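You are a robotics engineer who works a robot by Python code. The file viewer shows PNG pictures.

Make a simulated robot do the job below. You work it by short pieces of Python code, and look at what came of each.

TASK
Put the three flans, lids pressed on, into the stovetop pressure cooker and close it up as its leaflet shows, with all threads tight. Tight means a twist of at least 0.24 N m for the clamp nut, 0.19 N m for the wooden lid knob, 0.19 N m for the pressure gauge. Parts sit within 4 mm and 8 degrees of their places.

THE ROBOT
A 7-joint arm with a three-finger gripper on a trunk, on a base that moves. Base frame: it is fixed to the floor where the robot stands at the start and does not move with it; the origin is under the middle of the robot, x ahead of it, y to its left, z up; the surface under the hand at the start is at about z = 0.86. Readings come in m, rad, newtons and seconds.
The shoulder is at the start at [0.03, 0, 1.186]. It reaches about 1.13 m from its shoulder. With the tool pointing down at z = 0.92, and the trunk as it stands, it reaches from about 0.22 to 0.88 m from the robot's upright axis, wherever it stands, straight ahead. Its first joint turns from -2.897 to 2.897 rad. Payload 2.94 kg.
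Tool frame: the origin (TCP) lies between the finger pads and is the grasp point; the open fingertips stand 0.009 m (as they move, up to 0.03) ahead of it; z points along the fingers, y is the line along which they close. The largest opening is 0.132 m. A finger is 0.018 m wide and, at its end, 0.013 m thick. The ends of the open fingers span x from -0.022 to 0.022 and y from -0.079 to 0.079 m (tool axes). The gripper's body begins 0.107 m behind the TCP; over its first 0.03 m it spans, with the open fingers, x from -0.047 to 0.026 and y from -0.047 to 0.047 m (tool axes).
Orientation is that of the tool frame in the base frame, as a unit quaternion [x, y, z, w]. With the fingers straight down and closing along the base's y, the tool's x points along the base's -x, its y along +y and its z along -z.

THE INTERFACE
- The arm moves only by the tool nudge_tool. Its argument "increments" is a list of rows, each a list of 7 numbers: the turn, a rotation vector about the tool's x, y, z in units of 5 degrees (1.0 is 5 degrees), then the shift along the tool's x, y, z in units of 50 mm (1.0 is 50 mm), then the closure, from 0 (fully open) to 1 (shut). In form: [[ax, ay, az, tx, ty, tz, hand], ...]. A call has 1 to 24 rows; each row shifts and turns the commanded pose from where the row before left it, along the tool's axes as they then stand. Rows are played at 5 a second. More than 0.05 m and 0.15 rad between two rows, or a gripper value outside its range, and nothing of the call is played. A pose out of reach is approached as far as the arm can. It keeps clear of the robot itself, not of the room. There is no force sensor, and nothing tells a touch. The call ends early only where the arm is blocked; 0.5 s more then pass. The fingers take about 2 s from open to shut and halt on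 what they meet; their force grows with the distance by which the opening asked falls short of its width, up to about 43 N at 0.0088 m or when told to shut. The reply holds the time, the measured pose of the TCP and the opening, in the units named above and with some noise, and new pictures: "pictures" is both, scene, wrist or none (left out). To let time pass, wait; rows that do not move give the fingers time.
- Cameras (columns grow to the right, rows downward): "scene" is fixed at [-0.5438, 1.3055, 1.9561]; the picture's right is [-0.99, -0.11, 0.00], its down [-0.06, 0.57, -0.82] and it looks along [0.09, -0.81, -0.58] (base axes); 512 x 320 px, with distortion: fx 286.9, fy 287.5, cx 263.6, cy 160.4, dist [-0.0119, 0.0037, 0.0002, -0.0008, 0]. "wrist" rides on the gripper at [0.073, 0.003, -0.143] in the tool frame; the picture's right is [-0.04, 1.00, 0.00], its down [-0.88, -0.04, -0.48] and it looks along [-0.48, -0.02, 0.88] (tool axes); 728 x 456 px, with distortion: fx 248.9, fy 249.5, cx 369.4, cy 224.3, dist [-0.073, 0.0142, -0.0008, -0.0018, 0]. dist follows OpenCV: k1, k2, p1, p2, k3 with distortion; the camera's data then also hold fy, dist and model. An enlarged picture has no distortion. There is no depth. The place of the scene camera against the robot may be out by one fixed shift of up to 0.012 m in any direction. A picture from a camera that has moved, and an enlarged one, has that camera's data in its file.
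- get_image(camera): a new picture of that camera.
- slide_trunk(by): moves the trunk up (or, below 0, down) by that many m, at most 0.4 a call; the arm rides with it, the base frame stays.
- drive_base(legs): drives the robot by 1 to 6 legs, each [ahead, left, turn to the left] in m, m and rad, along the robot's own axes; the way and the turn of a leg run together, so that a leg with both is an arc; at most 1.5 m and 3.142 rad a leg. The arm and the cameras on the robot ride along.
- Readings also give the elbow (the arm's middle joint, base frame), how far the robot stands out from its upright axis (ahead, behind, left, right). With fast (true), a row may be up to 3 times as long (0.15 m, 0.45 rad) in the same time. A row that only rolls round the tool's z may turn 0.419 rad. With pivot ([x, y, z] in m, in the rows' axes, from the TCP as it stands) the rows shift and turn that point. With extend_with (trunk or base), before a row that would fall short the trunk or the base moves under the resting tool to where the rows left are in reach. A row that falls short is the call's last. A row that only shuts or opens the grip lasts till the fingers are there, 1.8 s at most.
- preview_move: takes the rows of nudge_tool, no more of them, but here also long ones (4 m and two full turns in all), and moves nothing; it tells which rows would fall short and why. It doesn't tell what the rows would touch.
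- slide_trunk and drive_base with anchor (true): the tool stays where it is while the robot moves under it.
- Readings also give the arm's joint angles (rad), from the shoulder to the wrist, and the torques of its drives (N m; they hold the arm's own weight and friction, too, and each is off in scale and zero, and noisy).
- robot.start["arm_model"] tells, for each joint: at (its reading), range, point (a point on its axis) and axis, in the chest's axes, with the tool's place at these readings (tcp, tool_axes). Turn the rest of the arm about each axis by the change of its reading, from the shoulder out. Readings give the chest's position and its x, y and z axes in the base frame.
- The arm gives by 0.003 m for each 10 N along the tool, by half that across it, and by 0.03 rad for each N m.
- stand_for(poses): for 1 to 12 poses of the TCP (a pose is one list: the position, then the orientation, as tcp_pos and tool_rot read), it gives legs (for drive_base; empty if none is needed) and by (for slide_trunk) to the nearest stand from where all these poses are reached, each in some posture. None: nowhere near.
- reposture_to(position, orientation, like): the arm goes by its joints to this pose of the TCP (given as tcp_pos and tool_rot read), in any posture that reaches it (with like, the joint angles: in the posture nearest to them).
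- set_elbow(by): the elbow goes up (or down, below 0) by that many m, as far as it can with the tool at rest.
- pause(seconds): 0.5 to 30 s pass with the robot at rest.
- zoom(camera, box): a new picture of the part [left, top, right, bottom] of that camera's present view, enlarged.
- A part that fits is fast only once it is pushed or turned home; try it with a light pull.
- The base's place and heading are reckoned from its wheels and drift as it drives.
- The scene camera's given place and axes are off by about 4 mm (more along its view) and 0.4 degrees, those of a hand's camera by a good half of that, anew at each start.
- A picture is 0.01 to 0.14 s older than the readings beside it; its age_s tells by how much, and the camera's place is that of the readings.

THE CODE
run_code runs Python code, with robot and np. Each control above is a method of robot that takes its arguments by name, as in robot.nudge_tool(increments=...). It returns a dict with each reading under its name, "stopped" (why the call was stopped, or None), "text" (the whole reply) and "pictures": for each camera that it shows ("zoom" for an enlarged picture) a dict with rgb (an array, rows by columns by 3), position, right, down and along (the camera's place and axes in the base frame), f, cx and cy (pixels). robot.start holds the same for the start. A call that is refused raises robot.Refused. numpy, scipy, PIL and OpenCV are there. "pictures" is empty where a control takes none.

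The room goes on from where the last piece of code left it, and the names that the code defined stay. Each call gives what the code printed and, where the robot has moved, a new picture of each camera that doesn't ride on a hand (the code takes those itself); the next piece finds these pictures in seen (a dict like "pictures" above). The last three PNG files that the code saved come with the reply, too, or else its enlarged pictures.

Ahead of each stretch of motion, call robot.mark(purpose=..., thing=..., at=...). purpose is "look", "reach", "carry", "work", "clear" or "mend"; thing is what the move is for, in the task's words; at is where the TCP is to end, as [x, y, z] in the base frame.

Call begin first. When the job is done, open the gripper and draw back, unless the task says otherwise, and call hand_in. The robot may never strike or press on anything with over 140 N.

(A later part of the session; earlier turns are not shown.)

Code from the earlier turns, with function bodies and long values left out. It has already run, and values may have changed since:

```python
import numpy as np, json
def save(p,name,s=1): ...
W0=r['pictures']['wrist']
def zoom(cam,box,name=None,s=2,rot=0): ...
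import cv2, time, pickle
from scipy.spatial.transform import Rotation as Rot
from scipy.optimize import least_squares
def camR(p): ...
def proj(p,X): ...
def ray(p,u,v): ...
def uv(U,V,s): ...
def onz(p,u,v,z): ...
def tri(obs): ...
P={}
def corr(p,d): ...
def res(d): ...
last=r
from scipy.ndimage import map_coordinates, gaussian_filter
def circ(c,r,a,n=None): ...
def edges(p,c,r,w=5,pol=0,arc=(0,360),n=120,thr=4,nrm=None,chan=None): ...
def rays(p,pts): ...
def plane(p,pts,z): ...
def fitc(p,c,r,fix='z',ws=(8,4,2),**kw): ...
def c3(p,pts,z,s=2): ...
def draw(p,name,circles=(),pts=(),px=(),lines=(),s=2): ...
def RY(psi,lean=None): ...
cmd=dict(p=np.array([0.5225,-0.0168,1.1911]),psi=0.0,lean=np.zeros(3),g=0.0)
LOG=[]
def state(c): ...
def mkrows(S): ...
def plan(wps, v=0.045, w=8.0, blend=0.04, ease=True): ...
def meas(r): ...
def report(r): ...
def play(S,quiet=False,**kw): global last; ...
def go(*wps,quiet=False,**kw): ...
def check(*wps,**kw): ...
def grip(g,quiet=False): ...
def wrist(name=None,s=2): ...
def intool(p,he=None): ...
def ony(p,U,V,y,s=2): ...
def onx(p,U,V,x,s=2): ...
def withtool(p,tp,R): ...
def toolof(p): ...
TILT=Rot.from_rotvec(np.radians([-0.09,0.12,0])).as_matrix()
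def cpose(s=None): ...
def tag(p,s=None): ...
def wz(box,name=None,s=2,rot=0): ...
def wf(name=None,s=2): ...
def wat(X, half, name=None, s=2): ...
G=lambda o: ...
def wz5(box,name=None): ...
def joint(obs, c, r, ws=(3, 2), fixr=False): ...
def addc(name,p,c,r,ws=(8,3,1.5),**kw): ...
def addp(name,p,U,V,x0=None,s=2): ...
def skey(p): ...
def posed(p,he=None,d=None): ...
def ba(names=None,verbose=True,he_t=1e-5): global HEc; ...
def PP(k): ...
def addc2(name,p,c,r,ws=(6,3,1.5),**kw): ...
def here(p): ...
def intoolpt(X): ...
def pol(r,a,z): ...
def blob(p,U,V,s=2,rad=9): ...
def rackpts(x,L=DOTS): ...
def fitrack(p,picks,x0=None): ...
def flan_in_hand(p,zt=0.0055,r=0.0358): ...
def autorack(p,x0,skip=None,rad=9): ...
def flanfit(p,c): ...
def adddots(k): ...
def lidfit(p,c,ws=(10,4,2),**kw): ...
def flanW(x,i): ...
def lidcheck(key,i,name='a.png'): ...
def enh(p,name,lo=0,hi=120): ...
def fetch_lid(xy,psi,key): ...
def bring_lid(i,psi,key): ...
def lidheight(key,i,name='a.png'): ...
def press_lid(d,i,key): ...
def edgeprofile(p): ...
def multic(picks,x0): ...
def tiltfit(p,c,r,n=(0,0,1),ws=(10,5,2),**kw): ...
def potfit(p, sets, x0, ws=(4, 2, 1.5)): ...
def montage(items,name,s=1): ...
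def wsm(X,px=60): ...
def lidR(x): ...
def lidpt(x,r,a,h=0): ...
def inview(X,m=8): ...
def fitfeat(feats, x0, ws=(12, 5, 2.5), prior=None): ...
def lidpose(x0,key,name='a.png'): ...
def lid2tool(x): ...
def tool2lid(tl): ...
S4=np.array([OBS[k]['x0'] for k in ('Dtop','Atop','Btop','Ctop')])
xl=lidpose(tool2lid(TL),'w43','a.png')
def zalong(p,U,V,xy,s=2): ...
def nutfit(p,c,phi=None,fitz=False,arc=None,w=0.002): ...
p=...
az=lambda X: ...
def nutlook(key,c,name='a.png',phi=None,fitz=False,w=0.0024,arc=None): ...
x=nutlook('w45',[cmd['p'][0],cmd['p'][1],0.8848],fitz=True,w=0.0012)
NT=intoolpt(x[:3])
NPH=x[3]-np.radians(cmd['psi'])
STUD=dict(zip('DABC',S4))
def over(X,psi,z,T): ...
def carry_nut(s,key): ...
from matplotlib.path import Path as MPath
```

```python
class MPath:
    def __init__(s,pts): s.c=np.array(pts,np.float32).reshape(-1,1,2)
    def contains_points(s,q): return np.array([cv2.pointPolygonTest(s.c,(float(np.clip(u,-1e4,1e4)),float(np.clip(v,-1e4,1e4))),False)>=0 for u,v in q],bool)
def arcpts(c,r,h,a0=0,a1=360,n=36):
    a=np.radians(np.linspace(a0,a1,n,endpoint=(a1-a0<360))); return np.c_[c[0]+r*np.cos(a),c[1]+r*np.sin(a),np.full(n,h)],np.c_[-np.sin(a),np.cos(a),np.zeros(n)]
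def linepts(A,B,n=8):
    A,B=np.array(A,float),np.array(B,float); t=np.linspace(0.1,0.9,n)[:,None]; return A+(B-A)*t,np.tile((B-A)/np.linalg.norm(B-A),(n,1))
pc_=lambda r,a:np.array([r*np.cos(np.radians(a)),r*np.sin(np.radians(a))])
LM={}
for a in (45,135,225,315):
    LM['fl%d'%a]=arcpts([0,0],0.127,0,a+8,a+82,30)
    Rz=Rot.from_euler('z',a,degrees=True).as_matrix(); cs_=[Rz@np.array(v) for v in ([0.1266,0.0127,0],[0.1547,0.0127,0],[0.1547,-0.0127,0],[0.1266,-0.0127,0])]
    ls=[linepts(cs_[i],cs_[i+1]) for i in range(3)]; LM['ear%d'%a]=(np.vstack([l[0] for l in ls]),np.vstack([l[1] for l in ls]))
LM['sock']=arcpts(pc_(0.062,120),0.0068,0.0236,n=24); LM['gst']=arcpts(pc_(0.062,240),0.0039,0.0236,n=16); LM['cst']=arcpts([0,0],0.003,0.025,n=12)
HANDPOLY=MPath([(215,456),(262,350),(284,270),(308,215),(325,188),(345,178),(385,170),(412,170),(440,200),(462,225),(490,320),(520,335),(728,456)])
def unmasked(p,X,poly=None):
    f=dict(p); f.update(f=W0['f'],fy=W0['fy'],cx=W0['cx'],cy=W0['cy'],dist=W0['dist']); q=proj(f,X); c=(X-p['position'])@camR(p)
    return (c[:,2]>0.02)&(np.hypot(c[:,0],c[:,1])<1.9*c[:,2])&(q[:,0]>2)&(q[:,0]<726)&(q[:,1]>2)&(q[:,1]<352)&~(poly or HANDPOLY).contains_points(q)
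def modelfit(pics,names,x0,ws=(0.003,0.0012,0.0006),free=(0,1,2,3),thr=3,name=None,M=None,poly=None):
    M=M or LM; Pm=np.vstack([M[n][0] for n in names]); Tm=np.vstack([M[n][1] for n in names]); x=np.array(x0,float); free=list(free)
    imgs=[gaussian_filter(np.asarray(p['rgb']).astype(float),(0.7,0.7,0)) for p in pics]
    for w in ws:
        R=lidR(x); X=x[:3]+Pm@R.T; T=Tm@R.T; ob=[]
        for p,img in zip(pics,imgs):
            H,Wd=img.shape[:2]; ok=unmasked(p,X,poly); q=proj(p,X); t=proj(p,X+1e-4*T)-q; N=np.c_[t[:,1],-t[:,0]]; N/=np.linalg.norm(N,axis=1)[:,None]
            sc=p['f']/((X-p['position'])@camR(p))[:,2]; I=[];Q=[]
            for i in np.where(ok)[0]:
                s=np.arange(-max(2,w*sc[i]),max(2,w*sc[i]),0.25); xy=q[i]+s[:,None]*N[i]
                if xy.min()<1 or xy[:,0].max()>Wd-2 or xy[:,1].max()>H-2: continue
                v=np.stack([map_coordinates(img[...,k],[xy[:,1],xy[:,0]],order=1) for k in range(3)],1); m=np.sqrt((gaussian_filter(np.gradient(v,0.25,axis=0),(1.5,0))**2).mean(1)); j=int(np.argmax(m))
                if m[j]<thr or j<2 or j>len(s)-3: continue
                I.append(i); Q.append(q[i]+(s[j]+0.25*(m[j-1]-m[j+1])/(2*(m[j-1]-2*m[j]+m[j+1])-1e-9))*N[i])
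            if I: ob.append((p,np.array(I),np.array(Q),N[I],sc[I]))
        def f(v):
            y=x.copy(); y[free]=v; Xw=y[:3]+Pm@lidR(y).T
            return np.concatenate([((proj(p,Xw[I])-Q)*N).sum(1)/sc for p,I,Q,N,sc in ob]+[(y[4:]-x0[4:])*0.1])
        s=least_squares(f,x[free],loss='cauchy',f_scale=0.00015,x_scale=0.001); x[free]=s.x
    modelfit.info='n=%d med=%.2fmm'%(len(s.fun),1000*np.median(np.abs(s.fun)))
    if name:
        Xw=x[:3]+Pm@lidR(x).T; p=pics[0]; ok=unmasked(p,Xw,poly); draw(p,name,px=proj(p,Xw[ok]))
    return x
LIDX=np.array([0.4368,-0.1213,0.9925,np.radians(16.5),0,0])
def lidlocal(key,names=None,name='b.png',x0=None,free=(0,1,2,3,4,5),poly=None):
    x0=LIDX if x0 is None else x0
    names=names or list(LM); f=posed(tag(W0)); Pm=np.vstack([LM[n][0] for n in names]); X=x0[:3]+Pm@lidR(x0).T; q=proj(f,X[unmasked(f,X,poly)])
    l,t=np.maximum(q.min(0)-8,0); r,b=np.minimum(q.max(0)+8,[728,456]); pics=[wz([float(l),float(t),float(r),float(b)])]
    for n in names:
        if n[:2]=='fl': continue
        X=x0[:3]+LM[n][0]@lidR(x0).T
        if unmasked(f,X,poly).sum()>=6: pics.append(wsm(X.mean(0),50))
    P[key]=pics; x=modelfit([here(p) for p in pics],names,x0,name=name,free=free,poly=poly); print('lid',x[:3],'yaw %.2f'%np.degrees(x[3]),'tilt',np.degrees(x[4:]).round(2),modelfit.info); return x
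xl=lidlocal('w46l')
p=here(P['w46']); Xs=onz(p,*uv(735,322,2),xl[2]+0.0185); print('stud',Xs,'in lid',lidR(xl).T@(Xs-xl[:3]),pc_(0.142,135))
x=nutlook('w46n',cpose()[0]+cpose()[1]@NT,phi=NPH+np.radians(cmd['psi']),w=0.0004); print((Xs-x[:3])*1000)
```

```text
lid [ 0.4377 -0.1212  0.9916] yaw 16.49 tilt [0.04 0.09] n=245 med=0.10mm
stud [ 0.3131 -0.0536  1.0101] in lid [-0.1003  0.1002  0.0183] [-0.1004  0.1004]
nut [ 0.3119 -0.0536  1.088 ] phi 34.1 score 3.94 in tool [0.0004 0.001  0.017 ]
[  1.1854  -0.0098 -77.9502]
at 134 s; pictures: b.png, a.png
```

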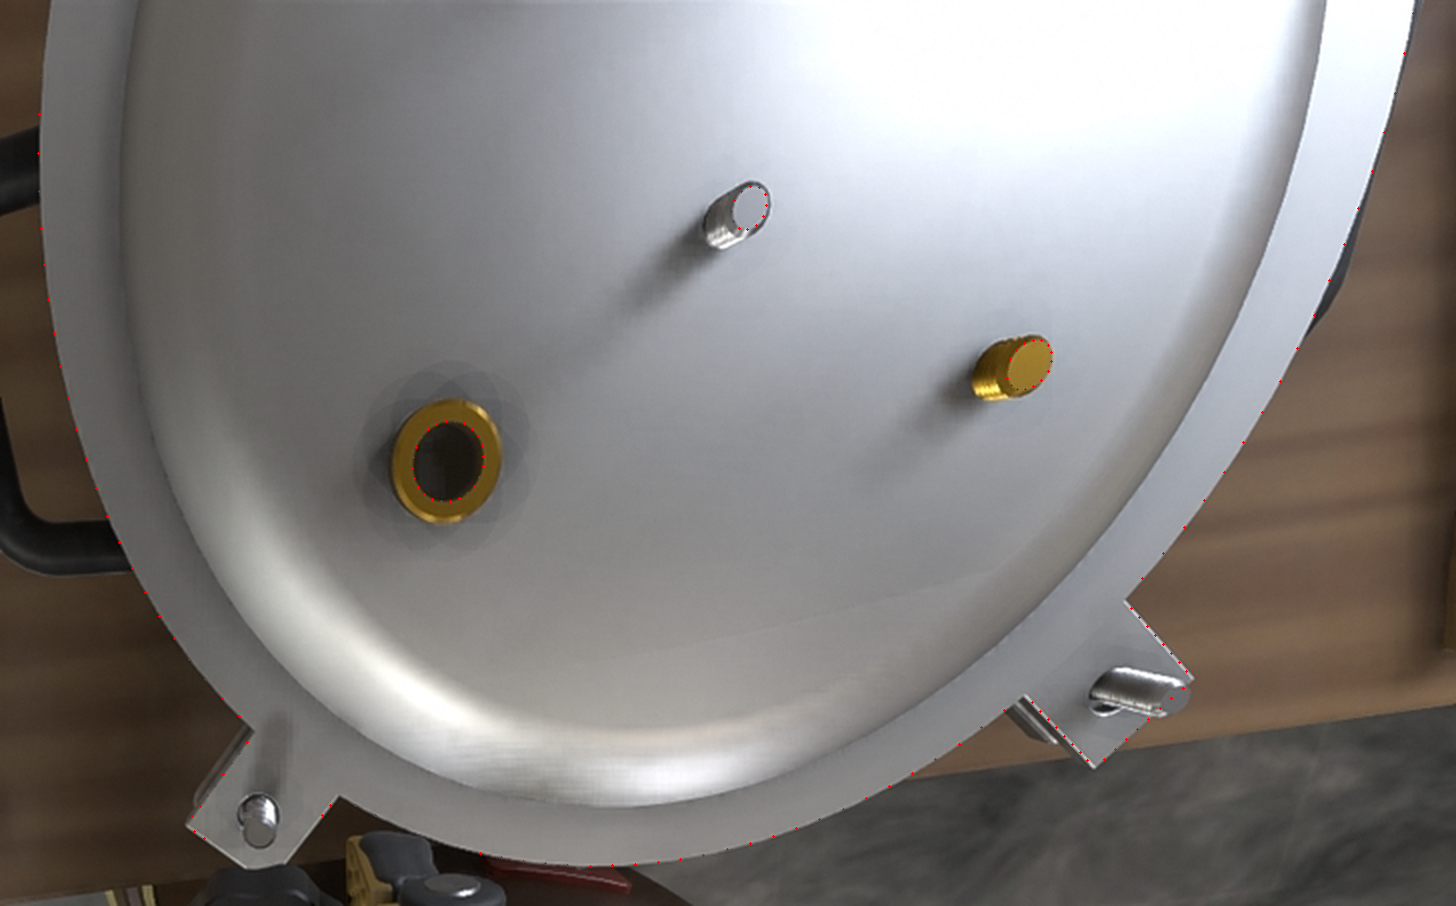

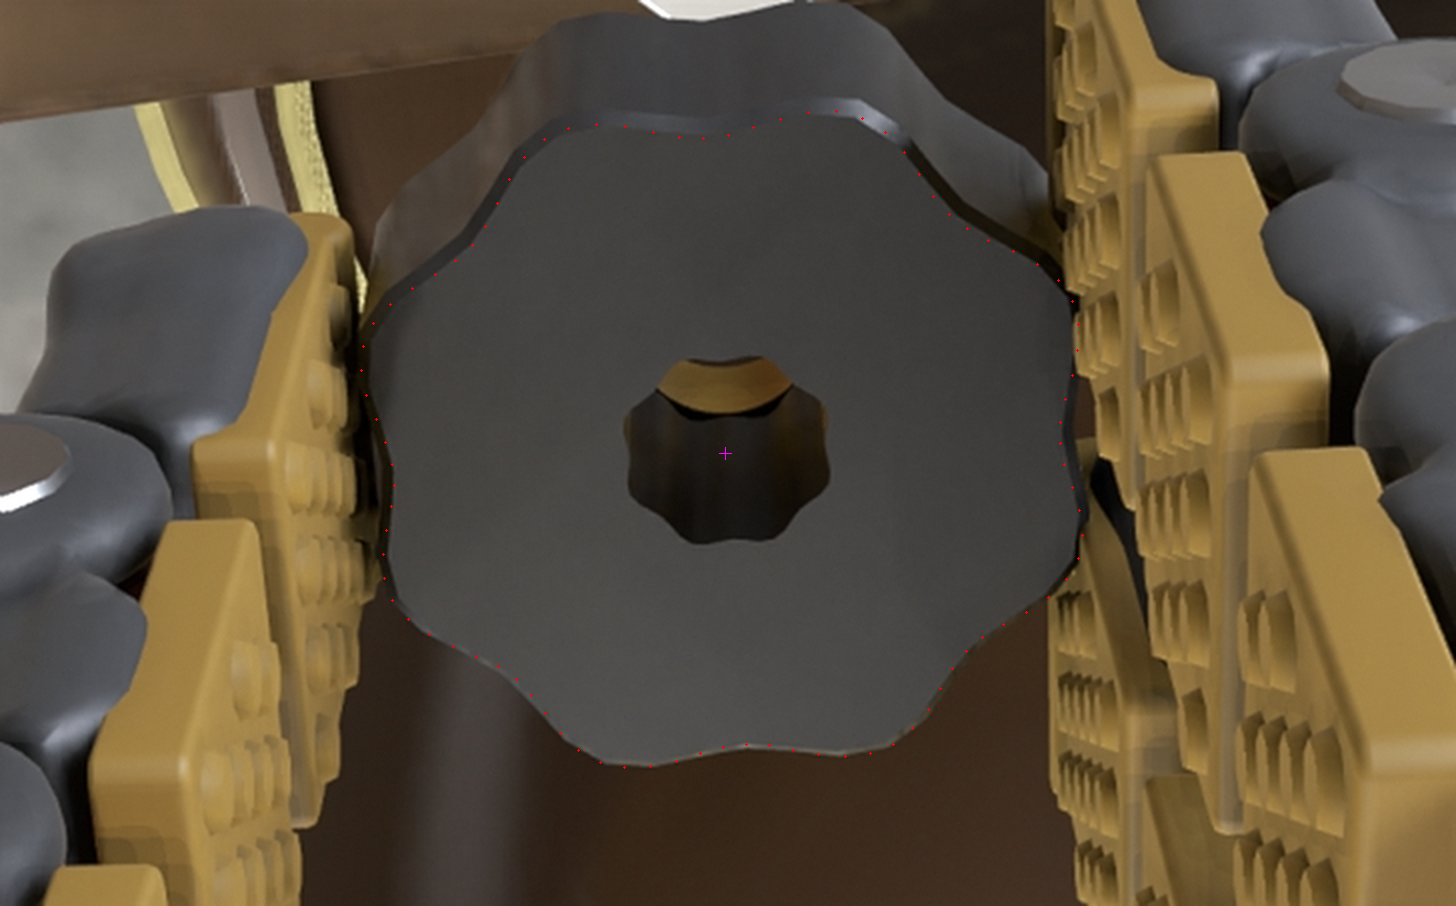

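```python
robot.mark(purpose='carry',thing='clamp nut',at=[0.3125,-0.0527,1.047])
go(dict(p=[0.3125,-0.0527,1.0515],v=0.025))
P['w50']=wz([310,130,430,255]); P['w50f']=wf('w.png')
x=lidlocal('w50l',x0=np.r_[0.4377,-0.1212,0.9916,np.radians(16.49),0,0],free=(0,1,2,3))
sA=lidpt(x,0.142,135,0.0185); t,R=cpose(); nb=t+R@np.r_[NT[:2],0.0365]
print('stud',sA,'nut bottom',nb,'d mm',(sA-nb)*1000)
draw(here(P['w50']),'a.png',circles=[(sA,0.004),(nb,0.0165)])
```

```text
t=135.2 tcp [ 0.3092 -0.0549  1.0527] err mm [-3.3 -2.2  1.2] rot err deg [-0.01  0.11 -0.11] psi 190.9 g 0.841 open 0.0325 
   q [-0.552, -0.499, 0.602, 2.318, -0.002, 0.723, -2.777] tau [0.64, -8.41, -18.51, -11.05, -0.04, -0.06, -0.09]
lid [ 0.4373 -0.1215  0.9922] yaw 16.61 tilt [0. 0.] n=199 med=0.11mm
stud [ 0.3124 -0.054   1.0107] nut bottom [ 0.3129 -0.0537  1.015 ] d mm [-0.5771 -0.2359 -4.3379]
at 135 s; pictures: scene, w.png, b.png, a.png
```

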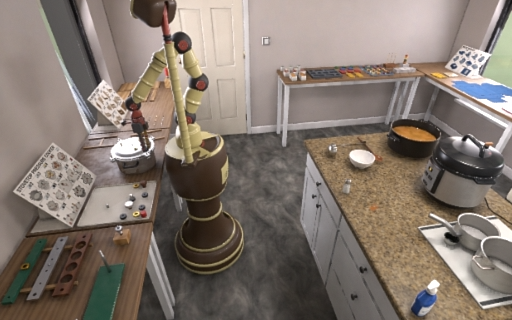

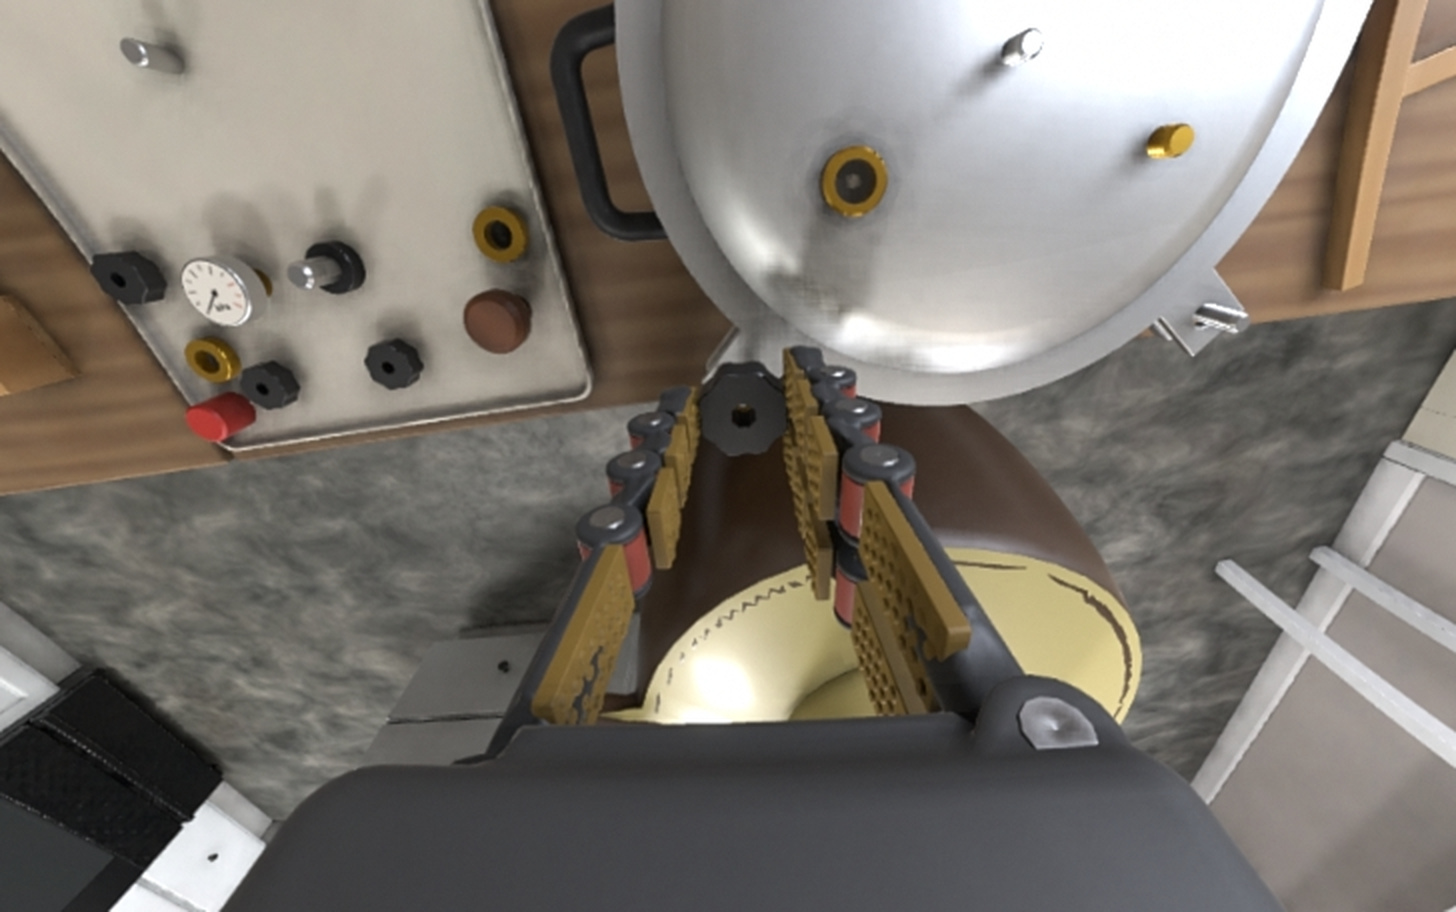

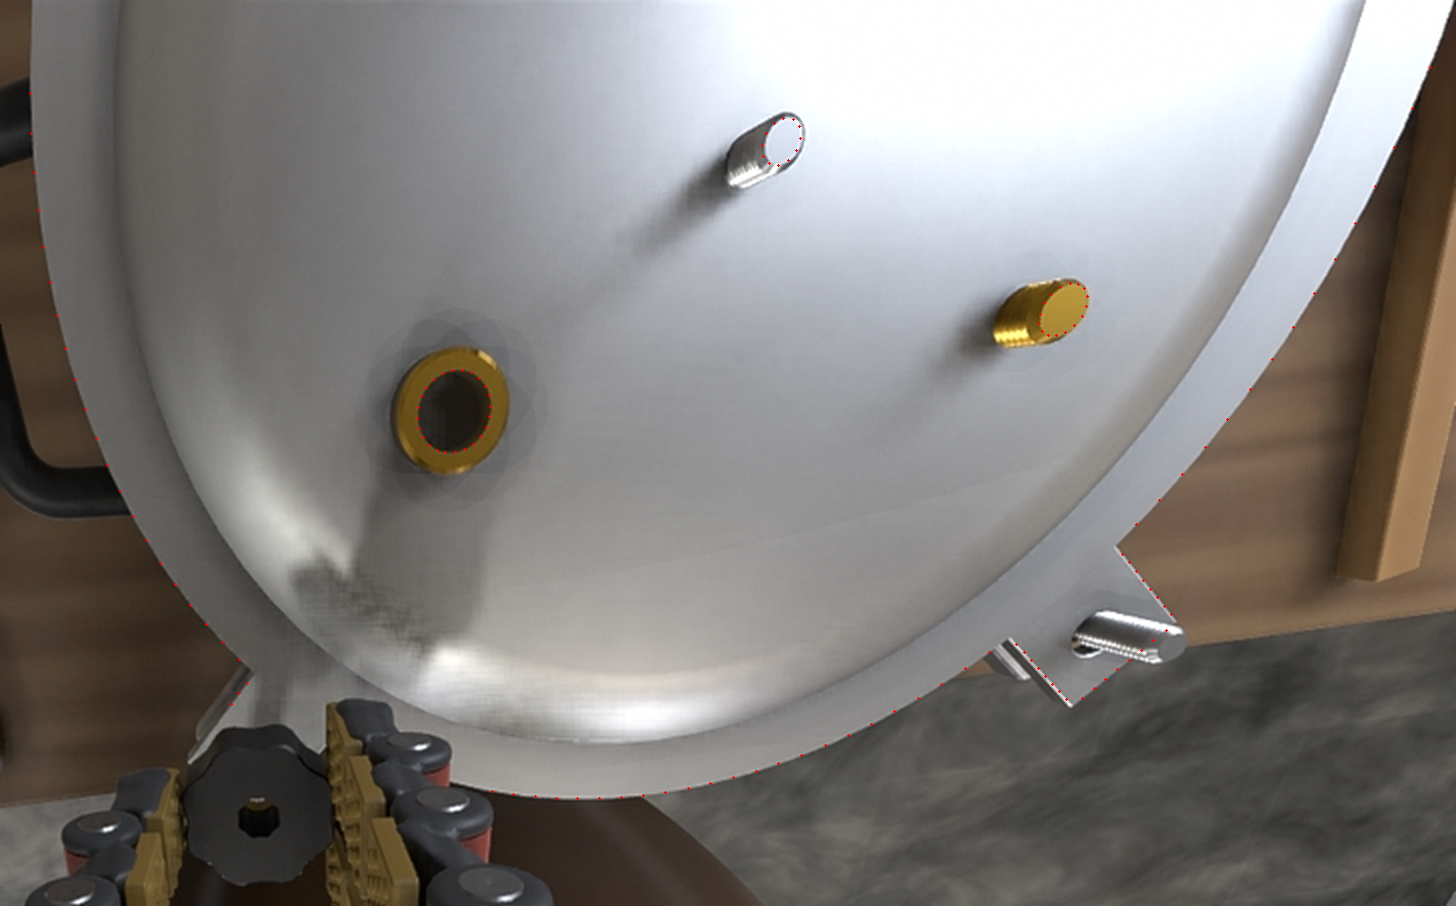

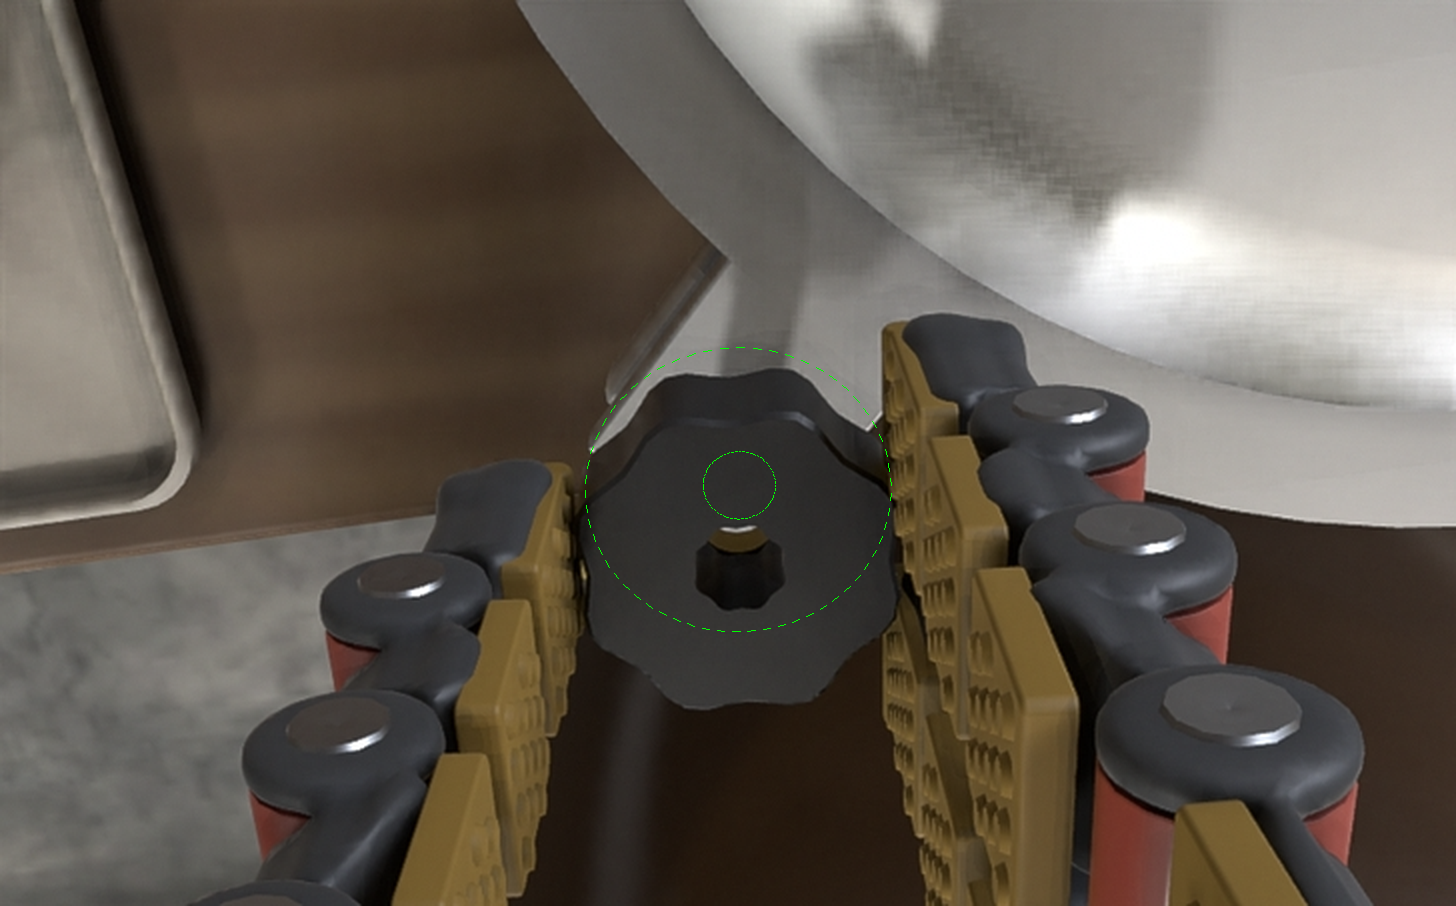

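```python
def zerr(r=None):
    r=r or last; return (np.array(r['tcp_pos'])-cmd['p'])*1000
def sense(n=6):
    # readings while standing (pictures cost no motion)
    T=[];Q=[];Rr=[]
    for i in range(n):
        r=robot.get_image(camera='scene')
        if 'tcp_pos' not in r: return None
        T.append(r['tcp_pos']);Q.append(r['joint torques'])
    return (np.mean(T,0)-cmd['p'])*1000,np.mean(Q,0)
go(dict(p=[0.3122,-0.0528,1.0445],v=0.004))
r=robot.get_image(camera='wrist'); print(r.keys())
print(sense())
P['w51']=wz([310,130,430,255],'a.png')
```

```text
t=136.1 tcp [ 0.3104 -0.0549  1.0468] err mm [-1.8 -2.1  2.3] rot err deg [-0.12  0.1  -0.11] psi 190.9 g 0.841 open 0.0325 
   q [-0.553, -0.494, 0.613, 2.32, -0.002, 0.705, -2.775] tau [0.39, -8.52, -17.79, -10.77, -0.08, 0.0, -0.1]
dict_keys(['stopped', 'text', 'taken', 'pictures'])
None
at 136 s; pictures: scene, a.png
```

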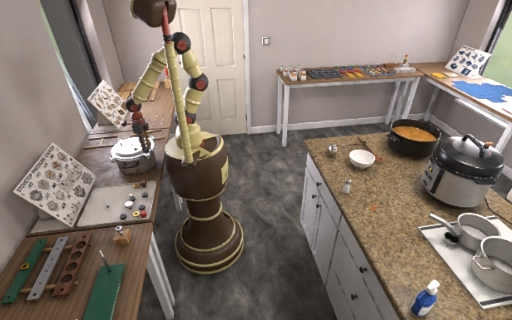

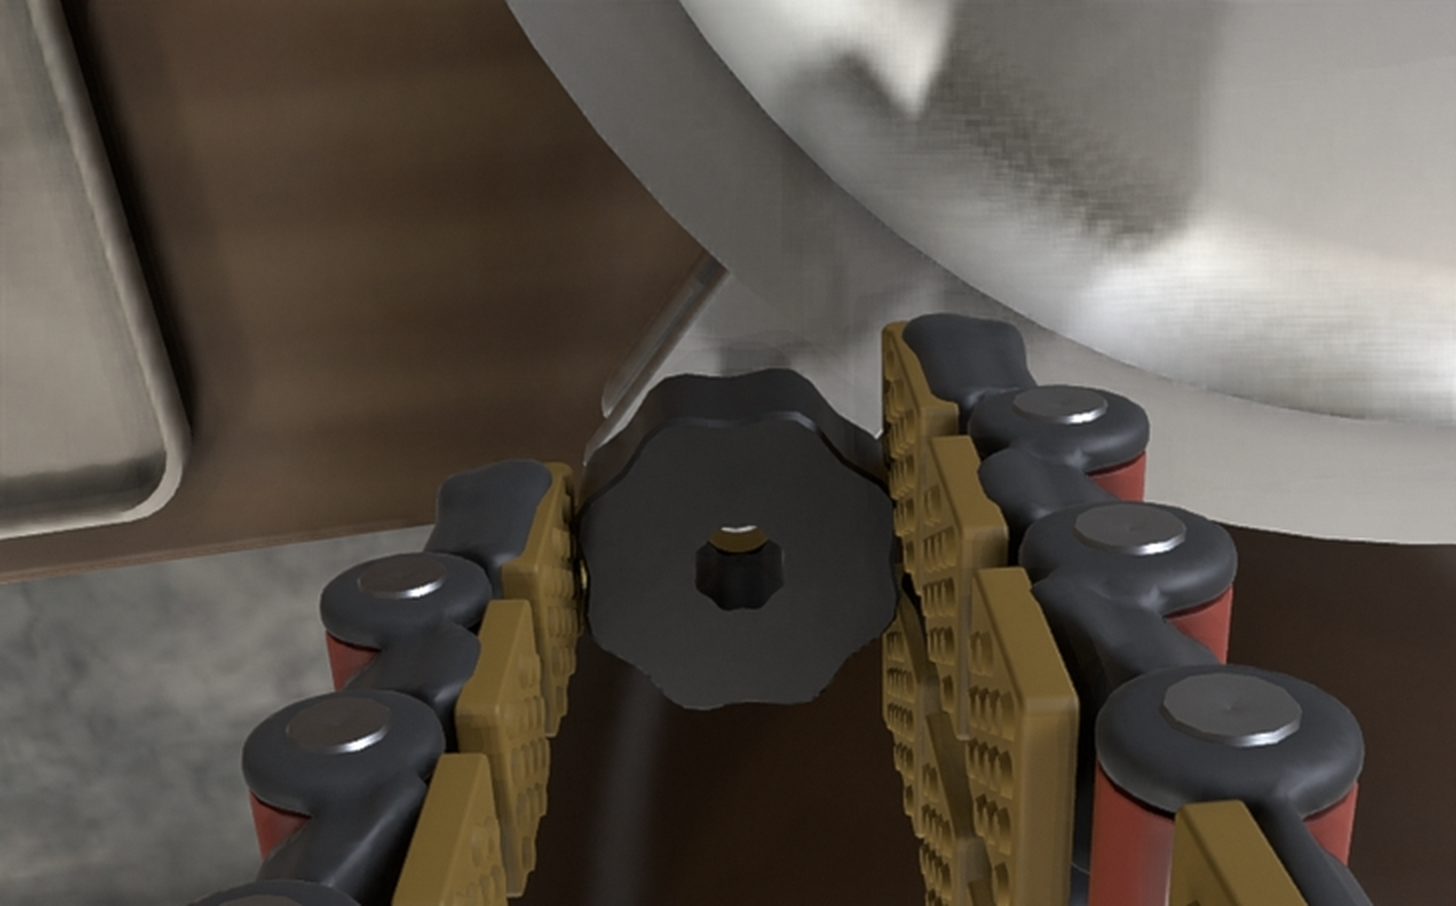

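```python
X0=np.r_[0.4373,-0.1215,0.9922,np.radians(16.61),0,0]
x=lidlocal('w51l',x0=X0,free=(0,1,2,3))
print('shift vs before mm',(x[:3]-X0[:3])*1000)
import os
for f in ['b.png','a.png','w.png']:
    if os.path.exists(f): os.remove(f)
```

```text
lid [ 0.4374 -0.1214  0.9913] yaw 16.59 tilt [0. 0.] n=198 med=0.11mm
shift vs before mm [ 0.0961  0.1404 -0.9113]
at 136 s; pictures: 329_zoom.png, 330_zoom.png, 331_zoom.png
```

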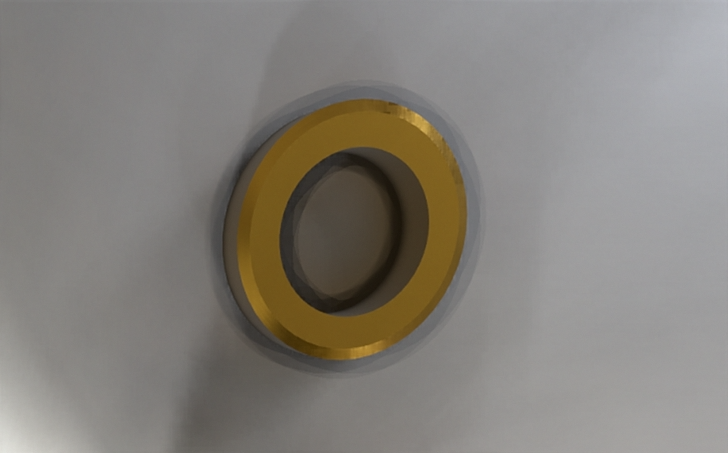

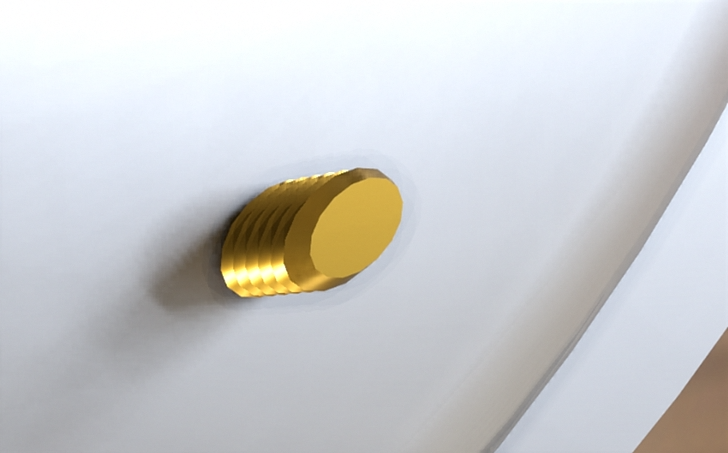

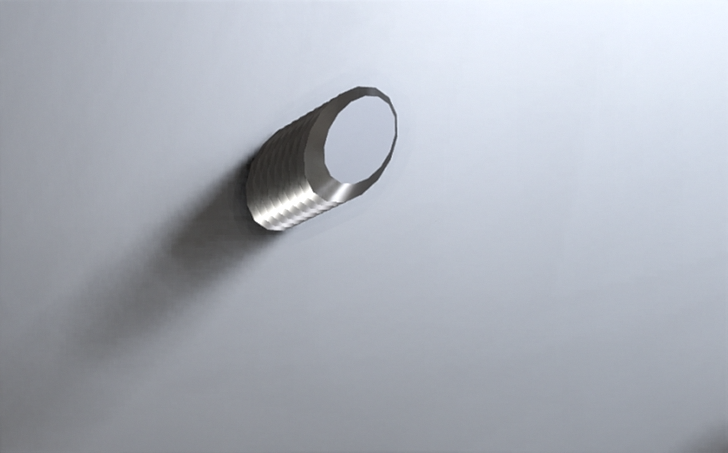

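```python
go(dict(z=1.0425,v=0.004))
x=lidlocal('w52l',x0=X0,free=(0,1,2,3))
print('shift vs before mm',(x[:3]-X0[:3])*1000)
P['w52']=wz([310,130,430,255],'a.png'); os.remove('b.png')
```

```text
t=136.6 tcp [ 0.3102 -0.0548  1.0431] err mm [-2.  -2.   0.6] rot err deg [-0.12  0.1  -0.11] psi 190.9 g 0.841 open 0.0325 
   q [-0.552, -0.49, 0.618, 2.318, -0.002, 0.698, -2.777] tau [1.01, -8.14, -18.18, -10.95, -0.08, -0.07, -0.11]
lid [ 0.4373 -0.1212  0.9918] yaw 16.60 tilt [0. 0.] n=197 med=0.10mm
shift vs before mm [-0.0006  0.2706 -0.4486]
at 137 s; pictures: scene, a.png
```

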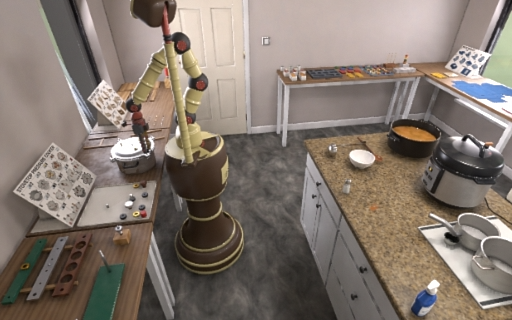

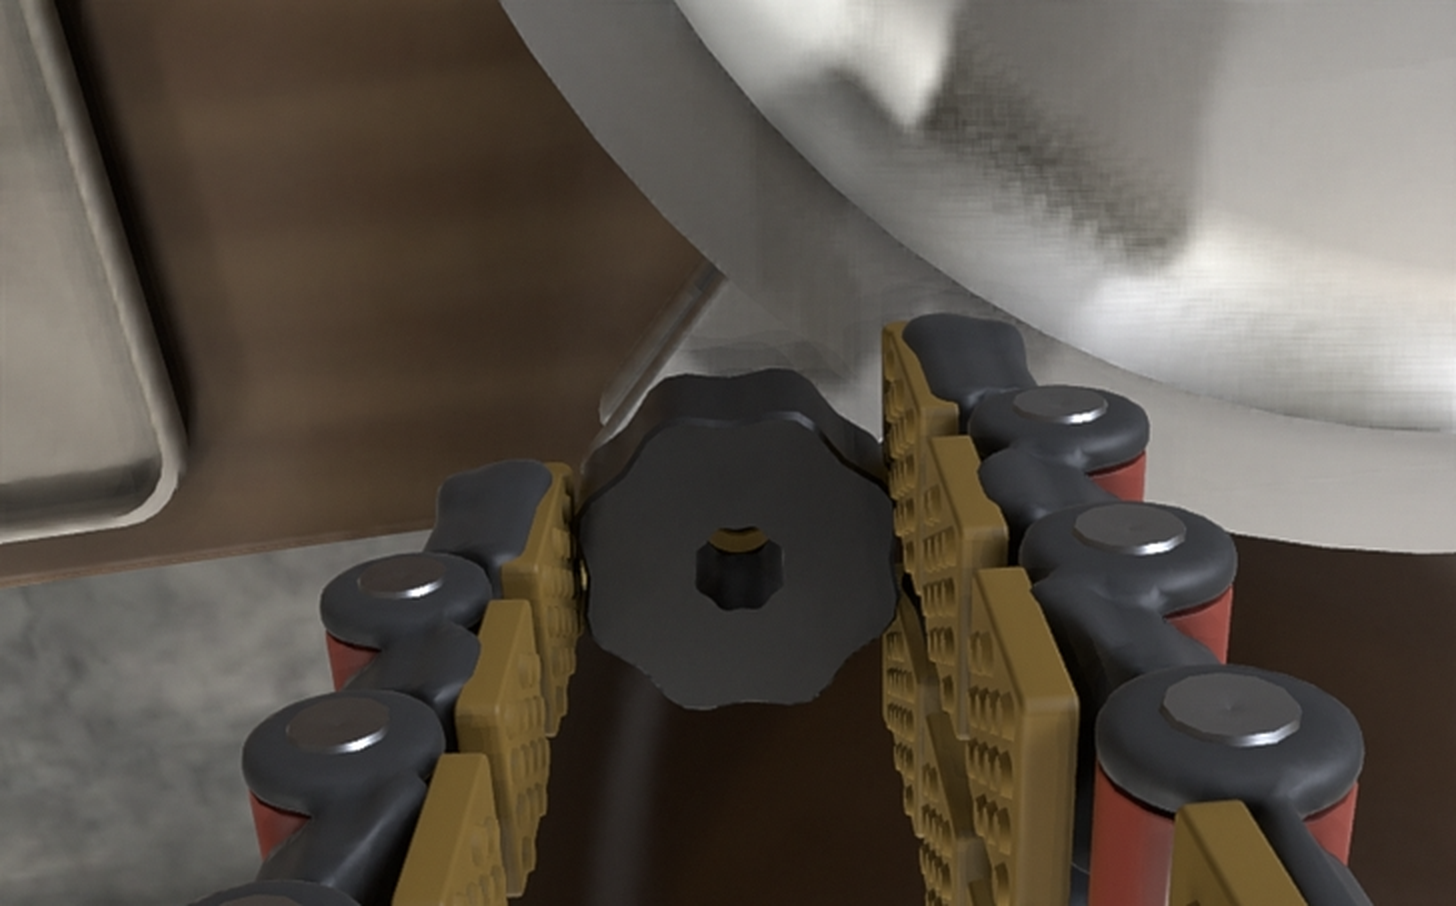

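```python
go(dict(z=1.031,v=0.005))
x=lidlocal('w53l',x0=X0,free=(0,1,2,3))
print('shift vs before mm',(x[:3]-X0[:3])*1000)
P['w53']=wz([310,130,430,255],'a.png'); os.remove('b.png')
```

```text
t=137.5 tcp [ 0.3104 -0.0546  1.0359] err mm [-1.8 -1.8  4.9] rot err deg [-0.12  0.1  -0.11] psi 190.9 g 0.841 open 0.0325 
   q [-0.552, -0.478, 0.632, 2.316, -0.003, 0.674, -2.777] tau [0.42, -5.8, -14.12, -8.81, -0.2, -0.35, 0.02]
lid [ 0.4368 -0.1211  0.9879] yaw 16.64 tilt [0. 0.] n=188 med=0.12mm
shift vs before mm [-0.4671  0.3968 -4.3045]
at 138 s; pictures: scene, a.png
```

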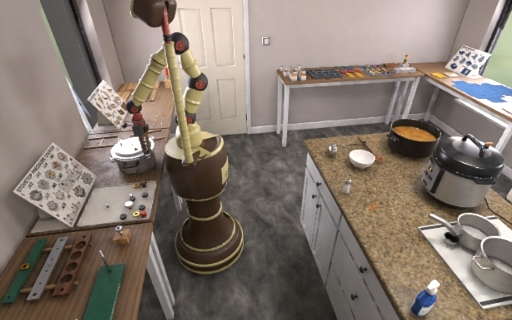

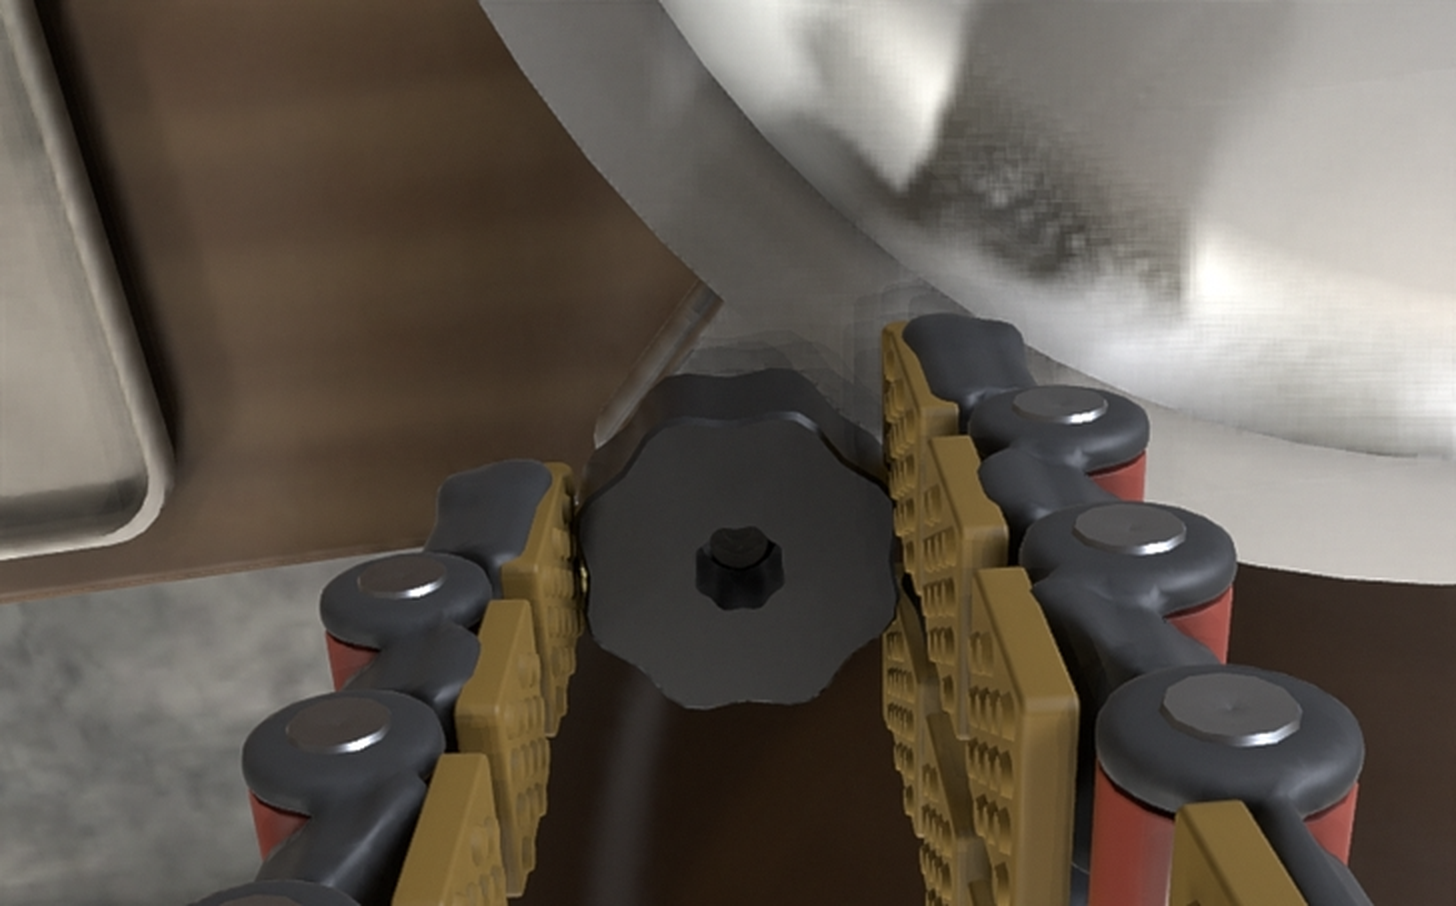

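```python
def twistrows(deg,w=22,ease=True):
    T=abs(deg)/w
    if ease and T>1.5:
        n=int(np.ceil(T+1.0)); wt=np.ones(n); wt[0]=0.55; wt[-1]=0.45
    else:
        n=max(1,int(np.ceil(T-1e-6))); wt=np.ones(n)
    return [[0,0,float(a/5),0,0,0,float(cmd['g'])] for a in deg*wt/wt.sum()]
def twist(deg,T,w=22,quiet=False,ease=True):
    # clockwise (seen from above) by deg, about tool point T
    global last
    rows=twistrows(deg,w,ease); piv=[float(T[0]),float(T[1]),0.0]
    r=robot.nudge_tool(increments=rows,pivot=piv); last=r
    c=cmd['p']+RY(cmd['psi'],cmd['lean'])@np.array(piv); cmd['psi']-=deg; cmd['p']=c-RY(cmd['psi'],cmd['lean'])@np.array(piv)
    LOG.append((state(cmd),{k:v for k,v in r.items() if k not in('pictures',)}))
    if r['stopped'] or 'short' in r['text']:
        print(r['text']); report(r); raise RuntimeError('stopped')
    if not quiet: report(r)
    return r
try:
    print(robot.preview_move(increments=twistrows(180),pivot=[0.0003,0.0011,0])['text'])
except Exception as e: print('ERR',e)
robot.mark(purpose='work',thing='clamp nut',at=[0.3122,-0.0528,1.029])
twist(180,NT)
x=lidlocal('w54l',x0=X0,free=(0,1,2,3))
print('shift vs before mm',(x[:3]-X0[:3])*1000)
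P['w54']=wz([310,130,430,255],'a.png')
```

```text
every row is in reach
t=139.9 tcp [ 0.3121 -0.0554  1.0346] err mm [-1.2 -0.7  3.6] rot err deg [-0.02  0.23  0.24] psi 10.9 g 0.841 open 0.0325 
   q [-0.539, -0.464, 0.618, 2.323, 0.005, 0.667, 0.34] tau [-0.35, -7.02, -15.32, -8.8, 0.01, -0.19, -0.11]
lid [ 0.4361 -0.1213  0.9905] yaw 16.00 tilt [0. 0.] n=143 med=0.08mm
shift vs before mm [-1.1992  0.193  -1.7016]
at 140 s; pictures: scene, b.png, a.png
```

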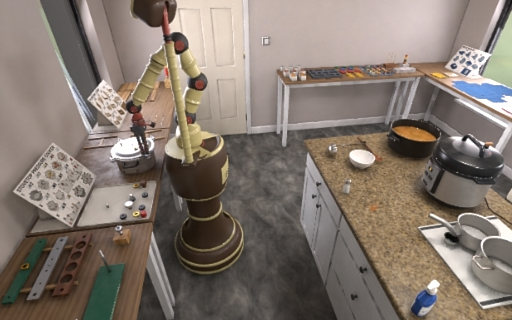

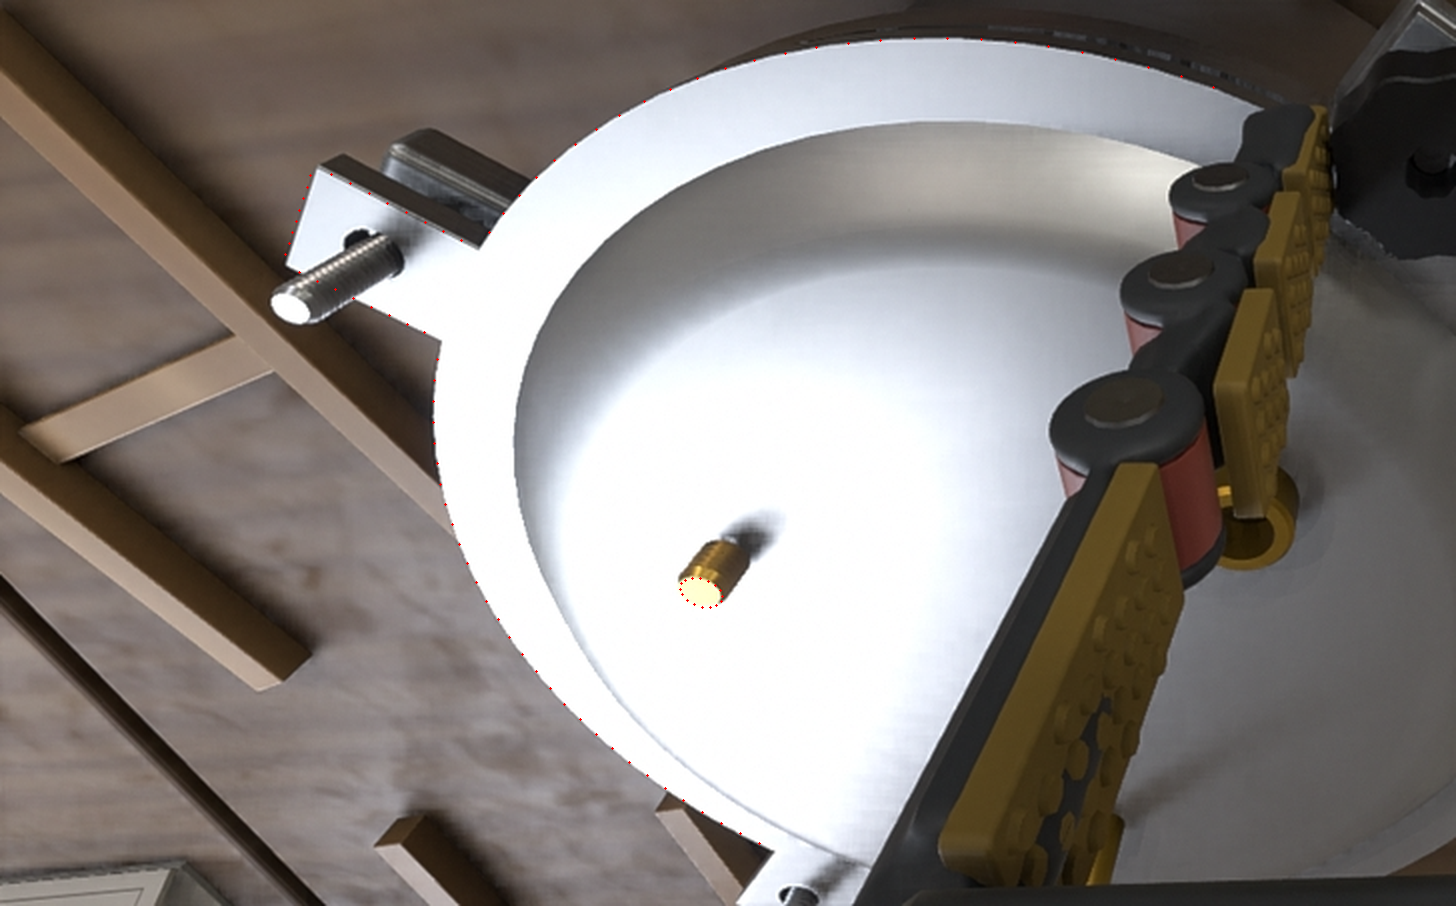

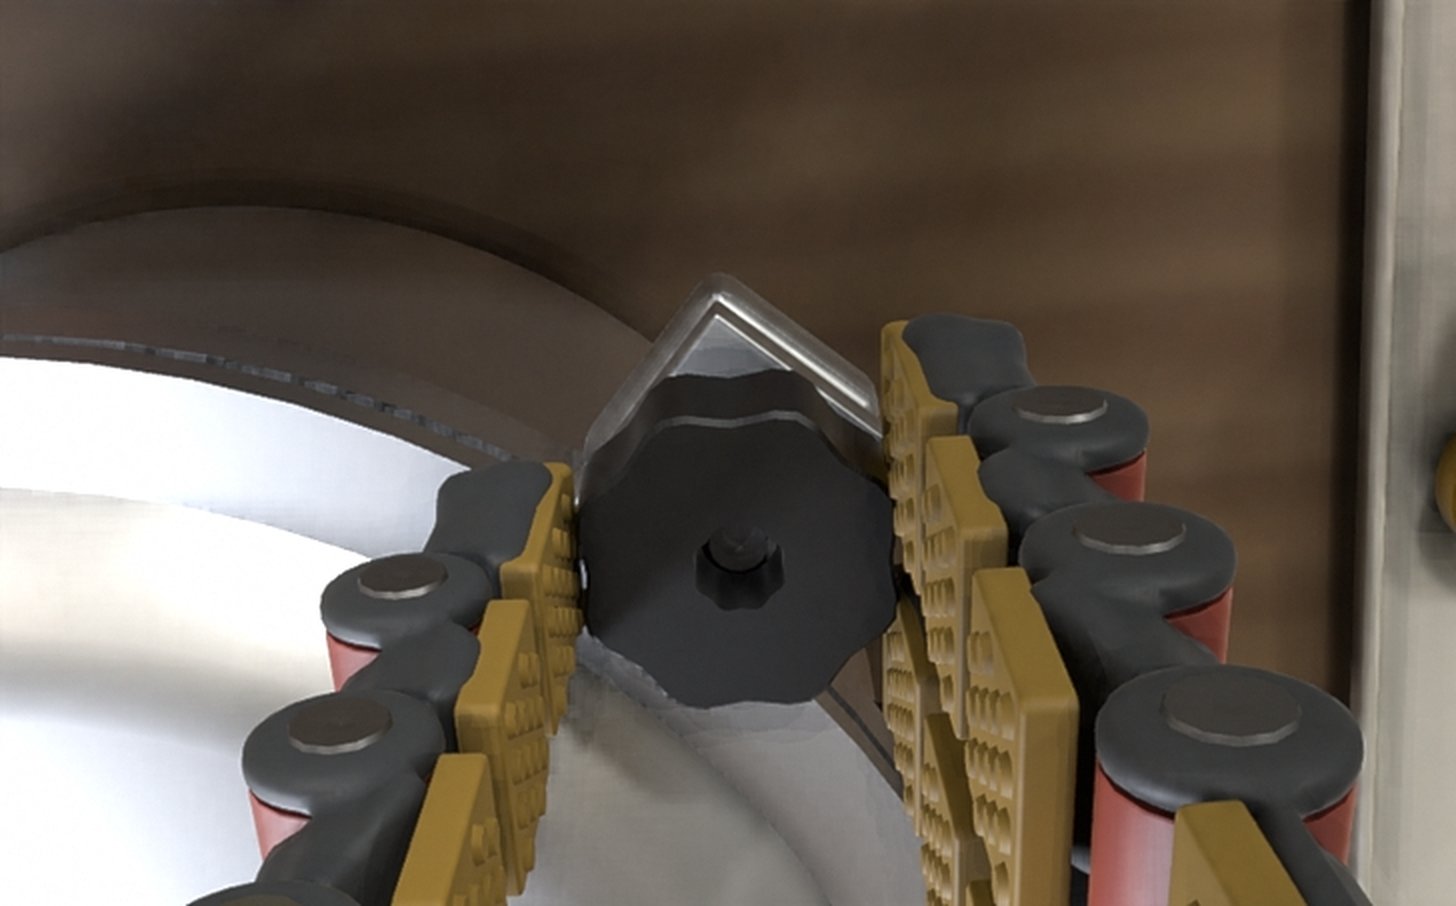

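```python
def tq(r=None):
    r=r or last; p,R=meas(r); Rc=RY(cmd['psi'],cmd['lean'])
    e=np.degrees(Rot.from_matrix(R@Rc.T).as_rotvec())[2]
    return r['joint torques'][6], e, (p[2]-cmd['p'][2])*1000
for d in (70,35,35):
    twist(d,NT,quiet=True); t7,e,ze=tq(); print('psi %.1f tau7 %.2f lag %.2f deg zerr %.1f j7 %.2f'%(cmd['psi'],t7,e,ze,last['joint angles'][6]))
    if abs(t7+0.06)>0.2: break
x=lidlocal('w55l',x0=X0,free=(0,1,2,3))
print('shift vs before mm',(x[:3]-X0[:3])*1000)
P['w55']=wz([310,130,430,255],'a.png')
```

```text
psi -59.1 tau7 -0.20 lag 0.28 deg zerr 4.5 j7 1.57
psi -94.1 tau7 -0.13 lag 0.21 deg zerr 4.4 j7 2.19
psi -129.1 tau7 -0.10 lag 0.18 deg zerr 5.1 j7 2.81
lid [ 0.4363 -0.1218  0.9894] yaw 16.38 tilt [0. 0.] n=209 med=0.18mm
shift vs before mm [-0.9529 -0.3037 -2.8321]
at 143 s; pictures: scene, b.png, a.png
```

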